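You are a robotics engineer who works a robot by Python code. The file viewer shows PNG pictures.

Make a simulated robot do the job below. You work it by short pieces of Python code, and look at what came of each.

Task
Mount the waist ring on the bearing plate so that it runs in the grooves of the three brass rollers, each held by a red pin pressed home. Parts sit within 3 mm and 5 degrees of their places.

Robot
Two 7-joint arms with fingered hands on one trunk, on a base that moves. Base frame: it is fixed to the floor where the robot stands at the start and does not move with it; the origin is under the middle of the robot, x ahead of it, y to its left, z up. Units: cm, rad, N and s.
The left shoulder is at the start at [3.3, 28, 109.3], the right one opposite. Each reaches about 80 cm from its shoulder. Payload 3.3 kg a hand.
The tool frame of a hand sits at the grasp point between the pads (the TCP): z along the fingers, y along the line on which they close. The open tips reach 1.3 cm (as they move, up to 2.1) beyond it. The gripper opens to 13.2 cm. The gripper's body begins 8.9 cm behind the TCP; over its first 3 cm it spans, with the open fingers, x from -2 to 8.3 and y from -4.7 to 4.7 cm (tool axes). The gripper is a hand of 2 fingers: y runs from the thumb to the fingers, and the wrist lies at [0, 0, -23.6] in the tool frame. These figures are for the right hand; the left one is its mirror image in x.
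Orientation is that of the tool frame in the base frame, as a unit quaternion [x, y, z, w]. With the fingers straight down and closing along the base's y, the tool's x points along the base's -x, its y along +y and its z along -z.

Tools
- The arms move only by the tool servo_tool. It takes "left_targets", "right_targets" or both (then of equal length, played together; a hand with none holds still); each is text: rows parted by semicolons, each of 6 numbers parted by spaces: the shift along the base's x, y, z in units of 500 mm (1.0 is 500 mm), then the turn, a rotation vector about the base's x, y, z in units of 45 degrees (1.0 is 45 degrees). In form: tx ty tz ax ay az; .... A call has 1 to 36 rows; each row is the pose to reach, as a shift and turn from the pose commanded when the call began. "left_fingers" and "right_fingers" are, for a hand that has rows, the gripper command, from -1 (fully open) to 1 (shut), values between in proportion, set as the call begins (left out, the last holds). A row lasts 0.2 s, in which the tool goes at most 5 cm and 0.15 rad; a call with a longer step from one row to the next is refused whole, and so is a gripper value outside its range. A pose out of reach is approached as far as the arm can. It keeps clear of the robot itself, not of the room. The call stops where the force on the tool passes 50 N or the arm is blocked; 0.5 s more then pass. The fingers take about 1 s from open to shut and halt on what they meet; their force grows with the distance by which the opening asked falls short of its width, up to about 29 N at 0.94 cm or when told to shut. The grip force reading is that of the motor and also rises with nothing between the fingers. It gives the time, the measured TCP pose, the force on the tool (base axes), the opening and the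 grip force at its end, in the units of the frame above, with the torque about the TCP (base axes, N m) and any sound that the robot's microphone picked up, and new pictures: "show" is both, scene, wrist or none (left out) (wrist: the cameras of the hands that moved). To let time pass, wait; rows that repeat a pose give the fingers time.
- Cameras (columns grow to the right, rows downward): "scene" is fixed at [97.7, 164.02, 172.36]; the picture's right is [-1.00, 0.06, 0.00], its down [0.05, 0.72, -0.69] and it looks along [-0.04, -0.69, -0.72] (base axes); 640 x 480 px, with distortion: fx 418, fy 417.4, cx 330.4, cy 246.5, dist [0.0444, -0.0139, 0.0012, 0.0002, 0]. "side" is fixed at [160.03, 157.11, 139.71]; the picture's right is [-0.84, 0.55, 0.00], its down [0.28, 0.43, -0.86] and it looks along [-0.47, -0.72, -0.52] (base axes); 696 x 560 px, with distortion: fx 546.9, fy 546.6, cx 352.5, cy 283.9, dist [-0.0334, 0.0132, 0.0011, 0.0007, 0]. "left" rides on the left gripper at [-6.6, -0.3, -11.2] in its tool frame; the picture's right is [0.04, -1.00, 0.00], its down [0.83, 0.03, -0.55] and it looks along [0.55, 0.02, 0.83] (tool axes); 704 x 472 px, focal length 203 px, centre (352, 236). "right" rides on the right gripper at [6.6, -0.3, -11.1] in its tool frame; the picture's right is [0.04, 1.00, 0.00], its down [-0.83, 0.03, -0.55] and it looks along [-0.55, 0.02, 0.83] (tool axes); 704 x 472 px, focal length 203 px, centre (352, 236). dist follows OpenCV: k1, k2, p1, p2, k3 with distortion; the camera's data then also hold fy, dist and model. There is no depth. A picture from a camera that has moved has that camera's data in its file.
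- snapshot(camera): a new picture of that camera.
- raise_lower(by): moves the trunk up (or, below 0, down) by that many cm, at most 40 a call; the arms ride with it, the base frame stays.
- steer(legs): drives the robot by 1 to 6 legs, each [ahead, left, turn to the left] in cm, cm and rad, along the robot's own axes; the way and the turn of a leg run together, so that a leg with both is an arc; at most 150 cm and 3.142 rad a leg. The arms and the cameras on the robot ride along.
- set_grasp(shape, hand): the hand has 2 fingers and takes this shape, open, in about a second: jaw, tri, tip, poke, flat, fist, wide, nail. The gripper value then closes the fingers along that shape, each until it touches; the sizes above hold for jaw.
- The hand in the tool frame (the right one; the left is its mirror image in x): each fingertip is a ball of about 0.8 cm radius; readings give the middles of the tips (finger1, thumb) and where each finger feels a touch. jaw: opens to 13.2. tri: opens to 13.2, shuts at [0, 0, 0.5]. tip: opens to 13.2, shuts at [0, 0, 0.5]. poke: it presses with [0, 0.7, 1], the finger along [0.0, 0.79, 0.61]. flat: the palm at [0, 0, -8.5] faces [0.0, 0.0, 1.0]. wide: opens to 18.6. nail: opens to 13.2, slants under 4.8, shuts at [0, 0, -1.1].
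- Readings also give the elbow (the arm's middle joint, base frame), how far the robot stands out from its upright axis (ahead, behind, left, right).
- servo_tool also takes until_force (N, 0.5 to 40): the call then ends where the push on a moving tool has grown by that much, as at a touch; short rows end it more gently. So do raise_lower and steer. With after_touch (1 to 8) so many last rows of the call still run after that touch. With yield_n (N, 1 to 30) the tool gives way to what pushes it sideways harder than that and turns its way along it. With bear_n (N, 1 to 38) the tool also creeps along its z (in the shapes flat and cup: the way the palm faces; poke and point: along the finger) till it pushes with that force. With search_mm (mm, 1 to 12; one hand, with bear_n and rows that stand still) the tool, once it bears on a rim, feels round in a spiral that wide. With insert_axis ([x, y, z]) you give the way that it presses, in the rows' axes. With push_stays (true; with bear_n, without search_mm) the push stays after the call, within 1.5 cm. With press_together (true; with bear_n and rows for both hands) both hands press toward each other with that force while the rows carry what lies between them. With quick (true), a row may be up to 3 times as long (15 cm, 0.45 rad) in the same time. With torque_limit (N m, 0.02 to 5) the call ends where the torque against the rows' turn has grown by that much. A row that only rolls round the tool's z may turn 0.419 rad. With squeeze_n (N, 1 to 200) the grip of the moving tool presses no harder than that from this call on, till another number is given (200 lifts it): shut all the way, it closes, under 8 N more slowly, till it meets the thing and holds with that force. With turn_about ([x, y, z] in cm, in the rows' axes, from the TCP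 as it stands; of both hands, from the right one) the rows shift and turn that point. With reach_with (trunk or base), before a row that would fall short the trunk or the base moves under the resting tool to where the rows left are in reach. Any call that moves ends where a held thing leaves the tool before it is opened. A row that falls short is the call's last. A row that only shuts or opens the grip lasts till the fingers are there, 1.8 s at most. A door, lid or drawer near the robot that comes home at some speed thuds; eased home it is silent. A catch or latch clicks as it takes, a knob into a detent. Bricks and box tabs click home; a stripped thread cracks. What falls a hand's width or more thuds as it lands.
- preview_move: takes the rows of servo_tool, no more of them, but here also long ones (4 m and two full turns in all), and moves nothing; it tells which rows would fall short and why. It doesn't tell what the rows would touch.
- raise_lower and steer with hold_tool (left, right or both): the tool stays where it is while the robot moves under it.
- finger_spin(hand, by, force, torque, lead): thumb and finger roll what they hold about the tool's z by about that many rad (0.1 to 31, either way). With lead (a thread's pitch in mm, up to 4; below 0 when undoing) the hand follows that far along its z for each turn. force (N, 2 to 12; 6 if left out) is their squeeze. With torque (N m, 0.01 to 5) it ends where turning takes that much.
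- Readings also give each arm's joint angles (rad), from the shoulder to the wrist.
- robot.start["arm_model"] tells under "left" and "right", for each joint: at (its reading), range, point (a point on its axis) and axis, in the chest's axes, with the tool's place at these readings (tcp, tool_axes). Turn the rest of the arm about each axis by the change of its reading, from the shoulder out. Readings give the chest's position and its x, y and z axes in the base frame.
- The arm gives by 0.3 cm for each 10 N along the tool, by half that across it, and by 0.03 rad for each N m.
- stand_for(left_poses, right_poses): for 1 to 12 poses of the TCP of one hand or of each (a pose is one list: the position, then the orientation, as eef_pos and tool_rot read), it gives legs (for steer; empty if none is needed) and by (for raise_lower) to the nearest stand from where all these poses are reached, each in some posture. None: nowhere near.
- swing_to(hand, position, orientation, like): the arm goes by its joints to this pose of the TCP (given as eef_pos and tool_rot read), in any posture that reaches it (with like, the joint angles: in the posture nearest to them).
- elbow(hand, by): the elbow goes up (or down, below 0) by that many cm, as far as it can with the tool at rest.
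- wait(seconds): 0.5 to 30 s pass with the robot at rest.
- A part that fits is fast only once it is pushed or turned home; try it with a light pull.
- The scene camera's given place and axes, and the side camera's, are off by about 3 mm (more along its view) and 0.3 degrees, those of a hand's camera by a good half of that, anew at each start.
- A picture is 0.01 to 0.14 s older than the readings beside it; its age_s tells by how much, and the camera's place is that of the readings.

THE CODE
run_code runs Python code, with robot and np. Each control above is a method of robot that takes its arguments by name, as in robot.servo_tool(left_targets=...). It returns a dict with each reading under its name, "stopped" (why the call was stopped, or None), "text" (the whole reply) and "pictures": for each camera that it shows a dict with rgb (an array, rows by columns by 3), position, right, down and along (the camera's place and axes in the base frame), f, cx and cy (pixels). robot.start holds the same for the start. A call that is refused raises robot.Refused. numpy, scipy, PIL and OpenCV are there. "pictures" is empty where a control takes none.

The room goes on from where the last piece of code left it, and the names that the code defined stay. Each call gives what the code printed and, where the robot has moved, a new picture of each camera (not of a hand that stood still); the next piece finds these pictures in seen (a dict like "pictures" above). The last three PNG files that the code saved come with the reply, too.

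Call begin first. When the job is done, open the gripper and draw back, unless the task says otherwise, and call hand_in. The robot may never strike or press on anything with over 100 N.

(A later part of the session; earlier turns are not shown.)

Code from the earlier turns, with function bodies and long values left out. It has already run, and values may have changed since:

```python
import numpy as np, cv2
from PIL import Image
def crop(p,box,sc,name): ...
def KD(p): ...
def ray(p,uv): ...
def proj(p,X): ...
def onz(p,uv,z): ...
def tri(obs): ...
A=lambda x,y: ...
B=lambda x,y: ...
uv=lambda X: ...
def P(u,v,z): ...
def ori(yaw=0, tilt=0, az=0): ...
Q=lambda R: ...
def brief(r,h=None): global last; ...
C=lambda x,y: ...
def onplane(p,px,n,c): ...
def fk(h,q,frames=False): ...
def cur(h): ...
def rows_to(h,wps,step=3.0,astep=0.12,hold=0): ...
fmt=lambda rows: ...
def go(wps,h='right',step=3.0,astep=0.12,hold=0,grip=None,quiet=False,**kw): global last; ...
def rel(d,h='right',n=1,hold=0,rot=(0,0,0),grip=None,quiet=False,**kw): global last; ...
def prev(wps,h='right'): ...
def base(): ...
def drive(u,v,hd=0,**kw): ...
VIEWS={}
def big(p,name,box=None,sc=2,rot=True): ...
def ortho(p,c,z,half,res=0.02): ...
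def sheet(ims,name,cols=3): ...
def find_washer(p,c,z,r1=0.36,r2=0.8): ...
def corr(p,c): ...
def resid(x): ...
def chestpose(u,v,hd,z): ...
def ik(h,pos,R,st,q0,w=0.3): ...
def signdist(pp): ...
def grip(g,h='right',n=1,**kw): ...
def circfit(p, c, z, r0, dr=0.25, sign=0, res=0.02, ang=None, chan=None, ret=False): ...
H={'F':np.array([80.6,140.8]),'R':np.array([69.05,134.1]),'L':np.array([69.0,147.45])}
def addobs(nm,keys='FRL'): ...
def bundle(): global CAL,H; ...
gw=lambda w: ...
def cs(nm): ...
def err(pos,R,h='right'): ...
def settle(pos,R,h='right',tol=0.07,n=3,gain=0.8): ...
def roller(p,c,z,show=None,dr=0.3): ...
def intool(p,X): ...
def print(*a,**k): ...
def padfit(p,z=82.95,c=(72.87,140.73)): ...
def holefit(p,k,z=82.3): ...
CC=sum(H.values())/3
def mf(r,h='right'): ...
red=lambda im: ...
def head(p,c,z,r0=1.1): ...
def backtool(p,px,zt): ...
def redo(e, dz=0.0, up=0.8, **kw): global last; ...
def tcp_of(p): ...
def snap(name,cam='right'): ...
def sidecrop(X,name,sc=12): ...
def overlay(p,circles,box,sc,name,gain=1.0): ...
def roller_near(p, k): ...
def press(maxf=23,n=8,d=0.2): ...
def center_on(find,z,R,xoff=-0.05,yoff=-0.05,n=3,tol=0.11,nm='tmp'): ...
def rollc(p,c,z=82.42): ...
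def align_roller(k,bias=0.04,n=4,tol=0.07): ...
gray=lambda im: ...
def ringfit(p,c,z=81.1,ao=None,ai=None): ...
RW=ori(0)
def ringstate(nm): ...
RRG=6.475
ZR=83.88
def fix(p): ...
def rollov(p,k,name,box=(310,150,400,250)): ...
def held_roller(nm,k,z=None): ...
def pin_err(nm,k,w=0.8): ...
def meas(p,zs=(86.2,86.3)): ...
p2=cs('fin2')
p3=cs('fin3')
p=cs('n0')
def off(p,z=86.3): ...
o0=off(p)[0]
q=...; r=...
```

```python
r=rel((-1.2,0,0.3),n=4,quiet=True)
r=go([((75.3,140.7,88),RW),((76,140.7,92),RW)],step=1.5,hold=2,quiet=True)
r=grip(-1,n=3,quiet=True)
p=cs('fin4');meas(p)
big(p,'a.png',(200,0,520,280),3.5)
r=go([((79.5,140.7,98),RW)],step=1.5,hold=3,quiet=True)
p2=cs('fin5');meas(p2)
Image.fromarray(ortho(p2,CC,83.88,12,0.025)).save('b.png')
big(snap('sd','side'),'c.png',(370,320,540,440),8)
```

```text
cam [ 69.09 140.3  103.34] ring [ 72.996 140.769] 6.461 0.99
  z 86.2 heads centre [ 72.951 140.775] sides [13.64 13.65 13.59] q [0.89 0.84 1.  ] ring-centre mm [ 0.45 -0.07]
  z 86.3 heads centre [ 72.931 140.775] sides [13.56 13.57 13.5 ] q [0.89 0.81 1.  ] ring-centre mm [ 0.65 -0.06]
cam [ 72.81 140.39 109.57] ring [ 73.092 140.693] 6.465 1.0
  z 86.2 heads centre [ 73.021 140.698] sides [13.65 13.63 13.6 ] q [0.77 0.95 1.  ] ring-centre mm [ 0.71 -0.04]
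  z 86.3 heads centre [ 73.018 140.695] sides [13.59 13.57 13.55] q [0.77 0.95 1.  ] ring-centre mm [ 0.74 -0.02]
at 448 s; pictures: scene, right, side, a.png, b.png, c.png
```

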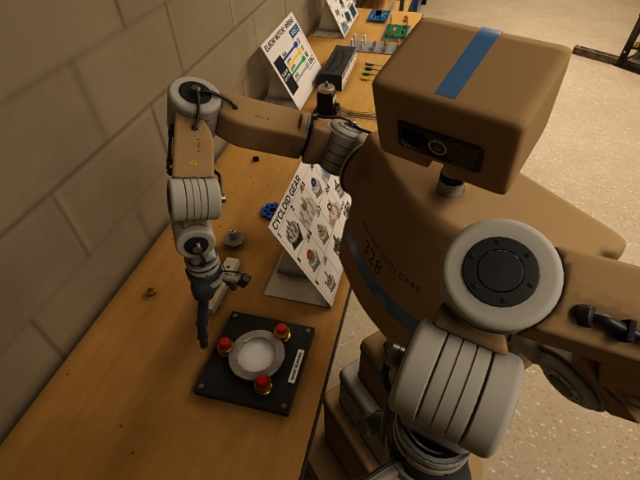

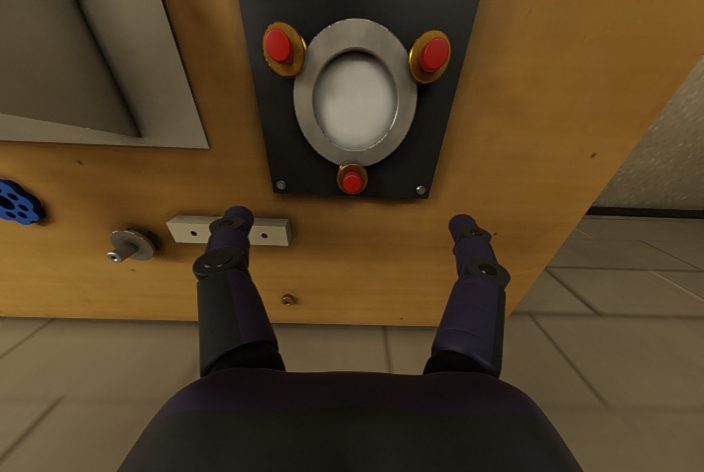

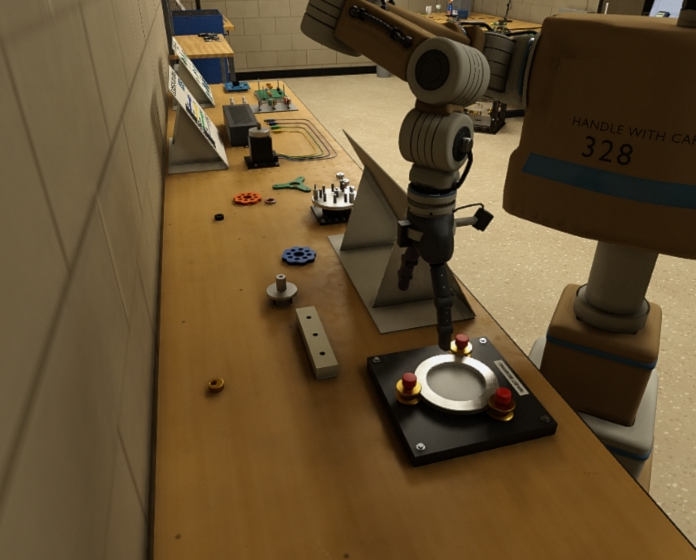

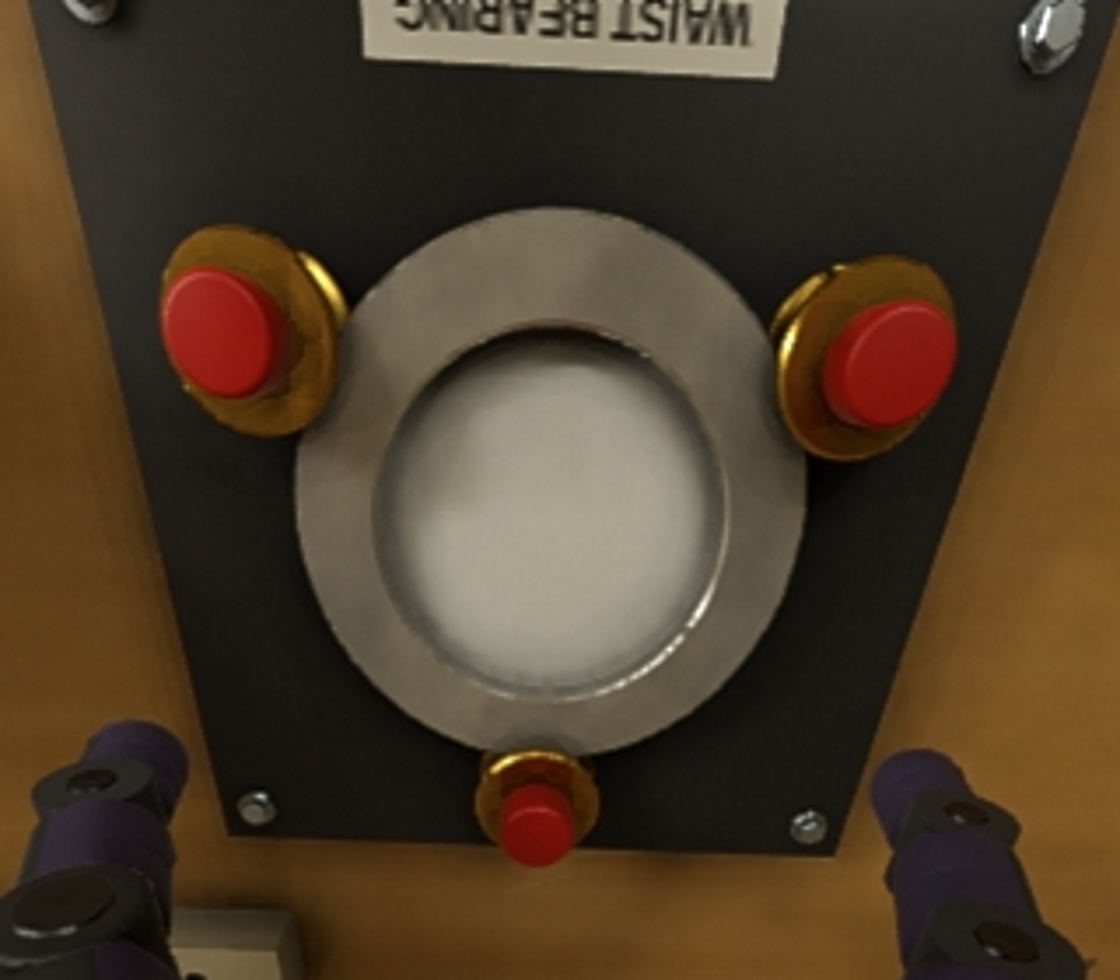

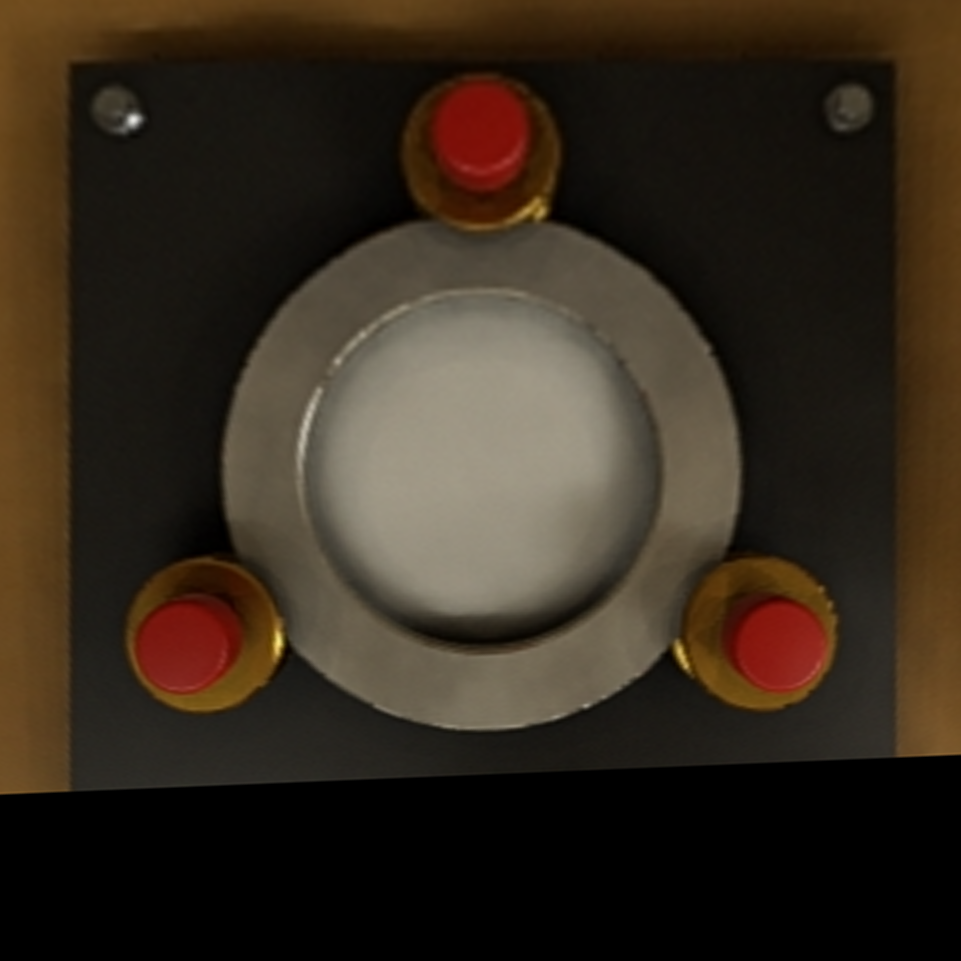

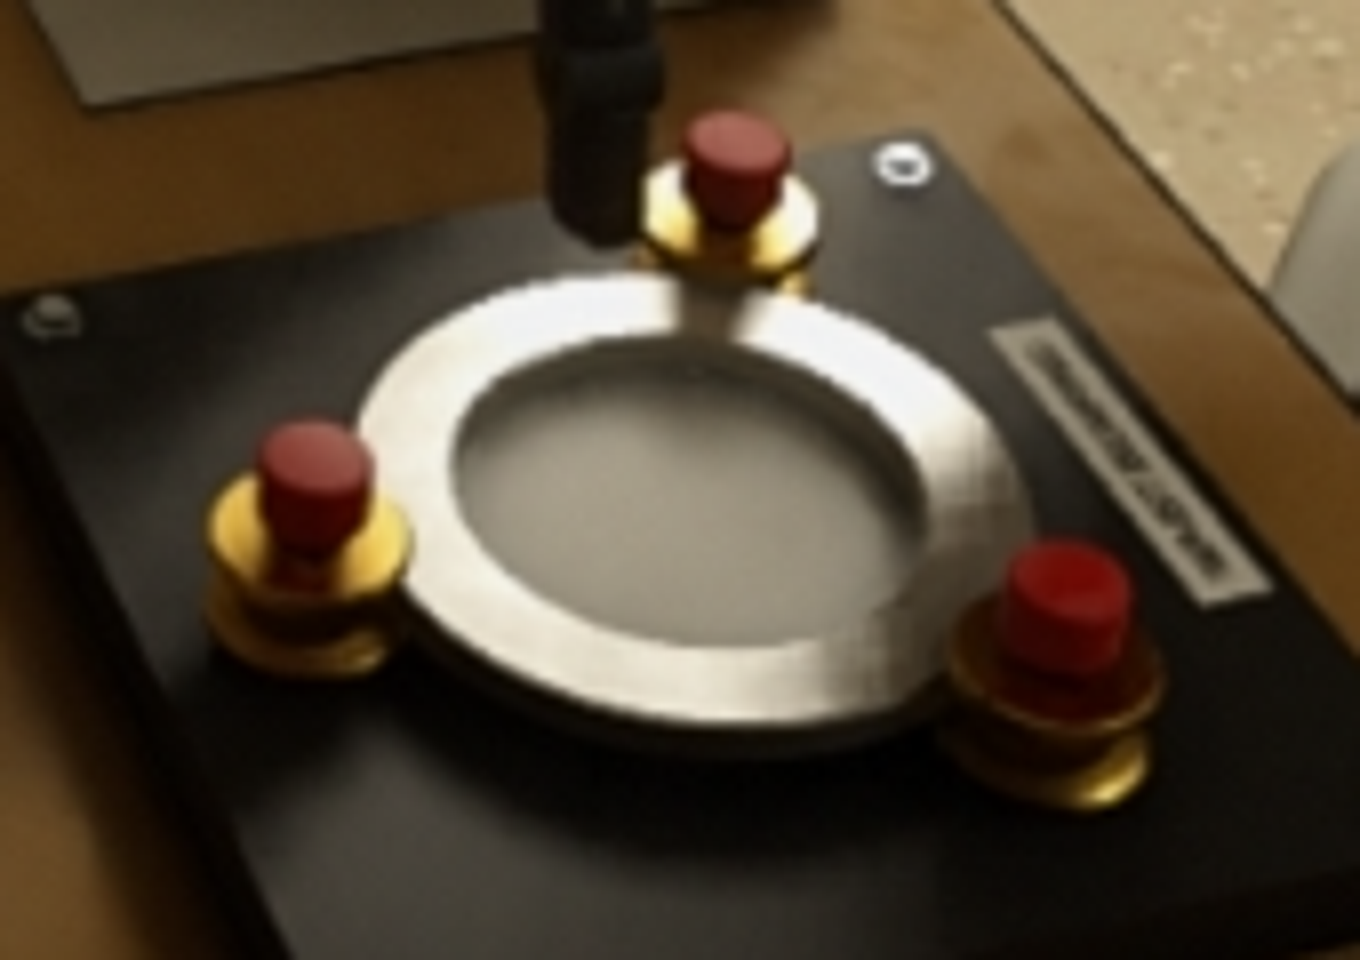

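```python
w=[((80,143,106),RW),((82,148,110),RW)]
print(prev(w))
r=go(w,step=2,hold=2)
r=robot.wait(seconds=2)
big(snap('sd','side'),'a.png',(370,320,540,440),6)
big(snap('sc','scene'),'b.png',(180,290,340,430),6)
```

```text
every row is in reach
right fingertips at the last pose, as now bent (base frame): [[124.8, 123.8, 109.6], [120.4, 109.6, 109.6]]
None
t=451.4 stopped=None base(uv)=[ 37.035 130.832] hd=0.799 chest=[ 37.765 131.344 124.43 ]
 right: [ 81.76  148.022 110.03 ] F=[-0.054  0.507  0.1  ] M=[0.023 0.028 0.03 ] w=13.21 g=0.1 q=[2.292, 0.236, -2.161, 1.471, -1.253, 0.716, 1.943] elb=[ 78.169 126.101 142.1  ]
at 453 s; pictures: scene, right, side, a.png, b.png
```

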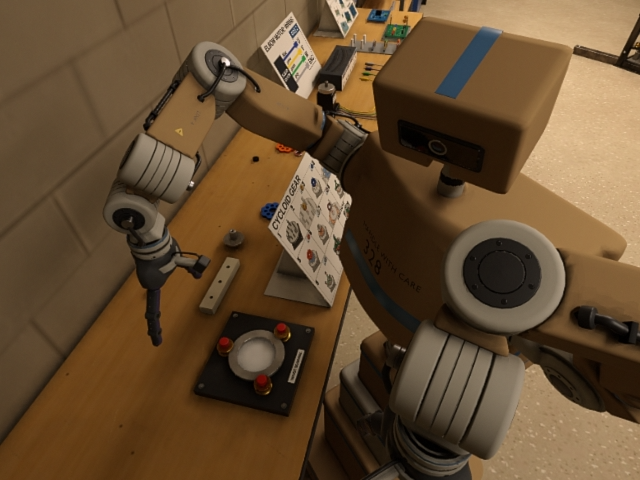

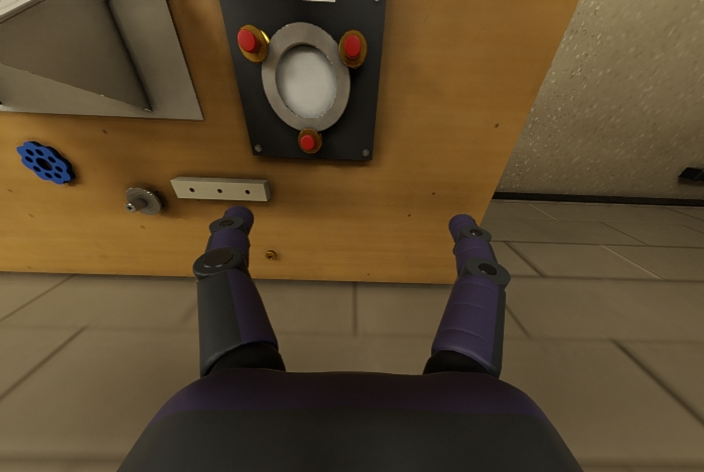

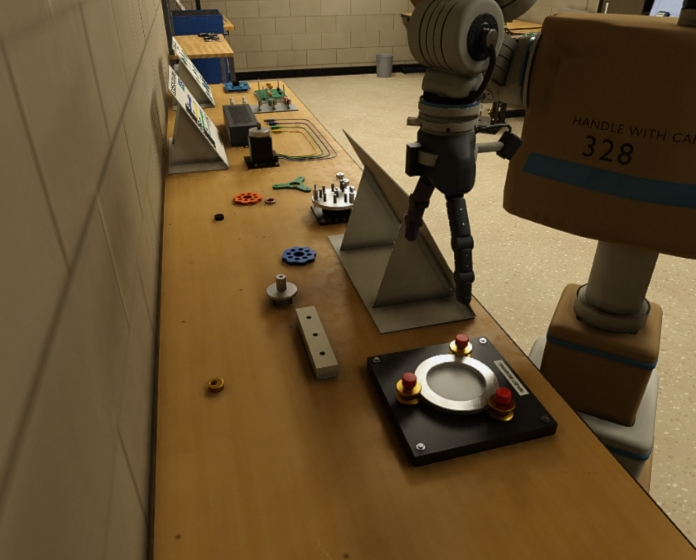

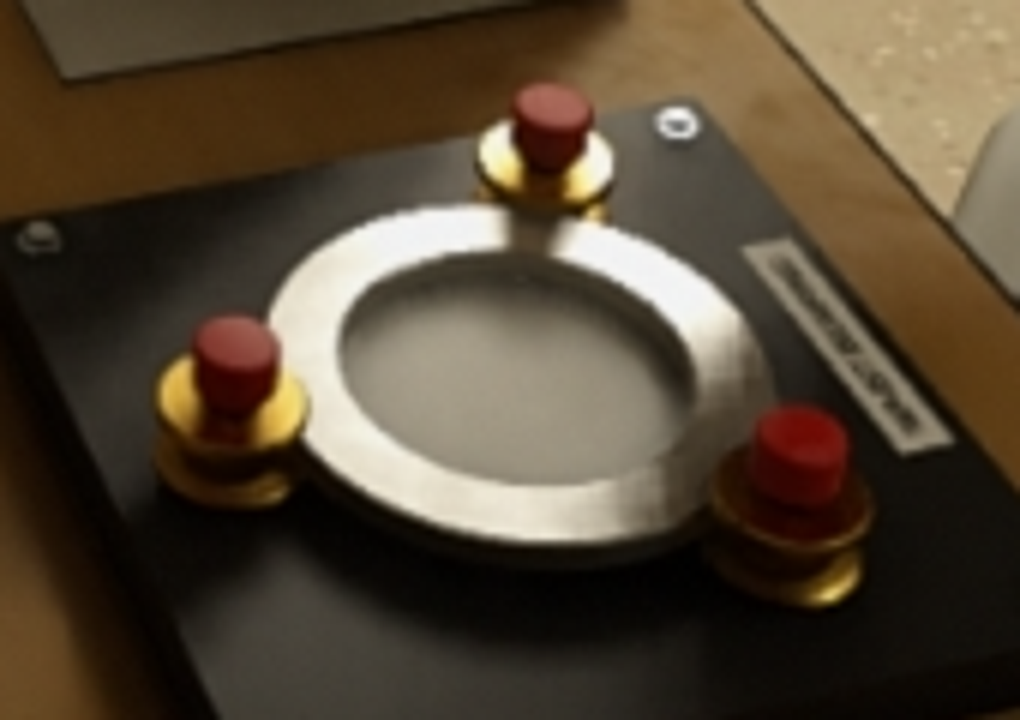

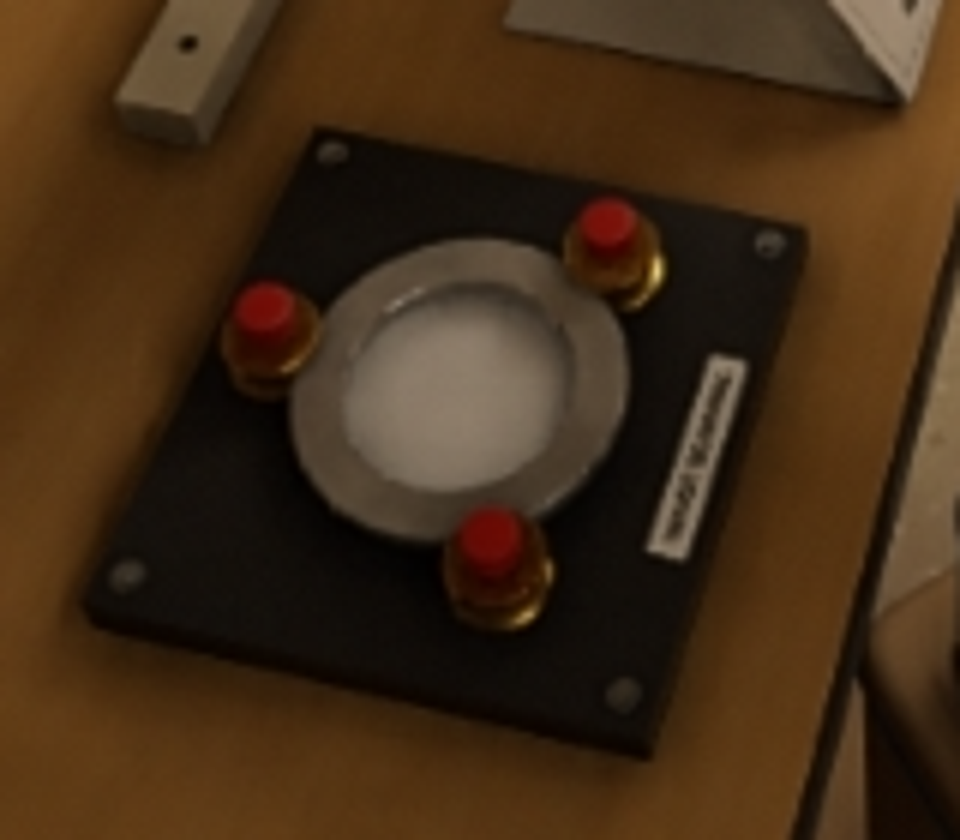

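Request:
hand_in()

```text
Handed in.
```

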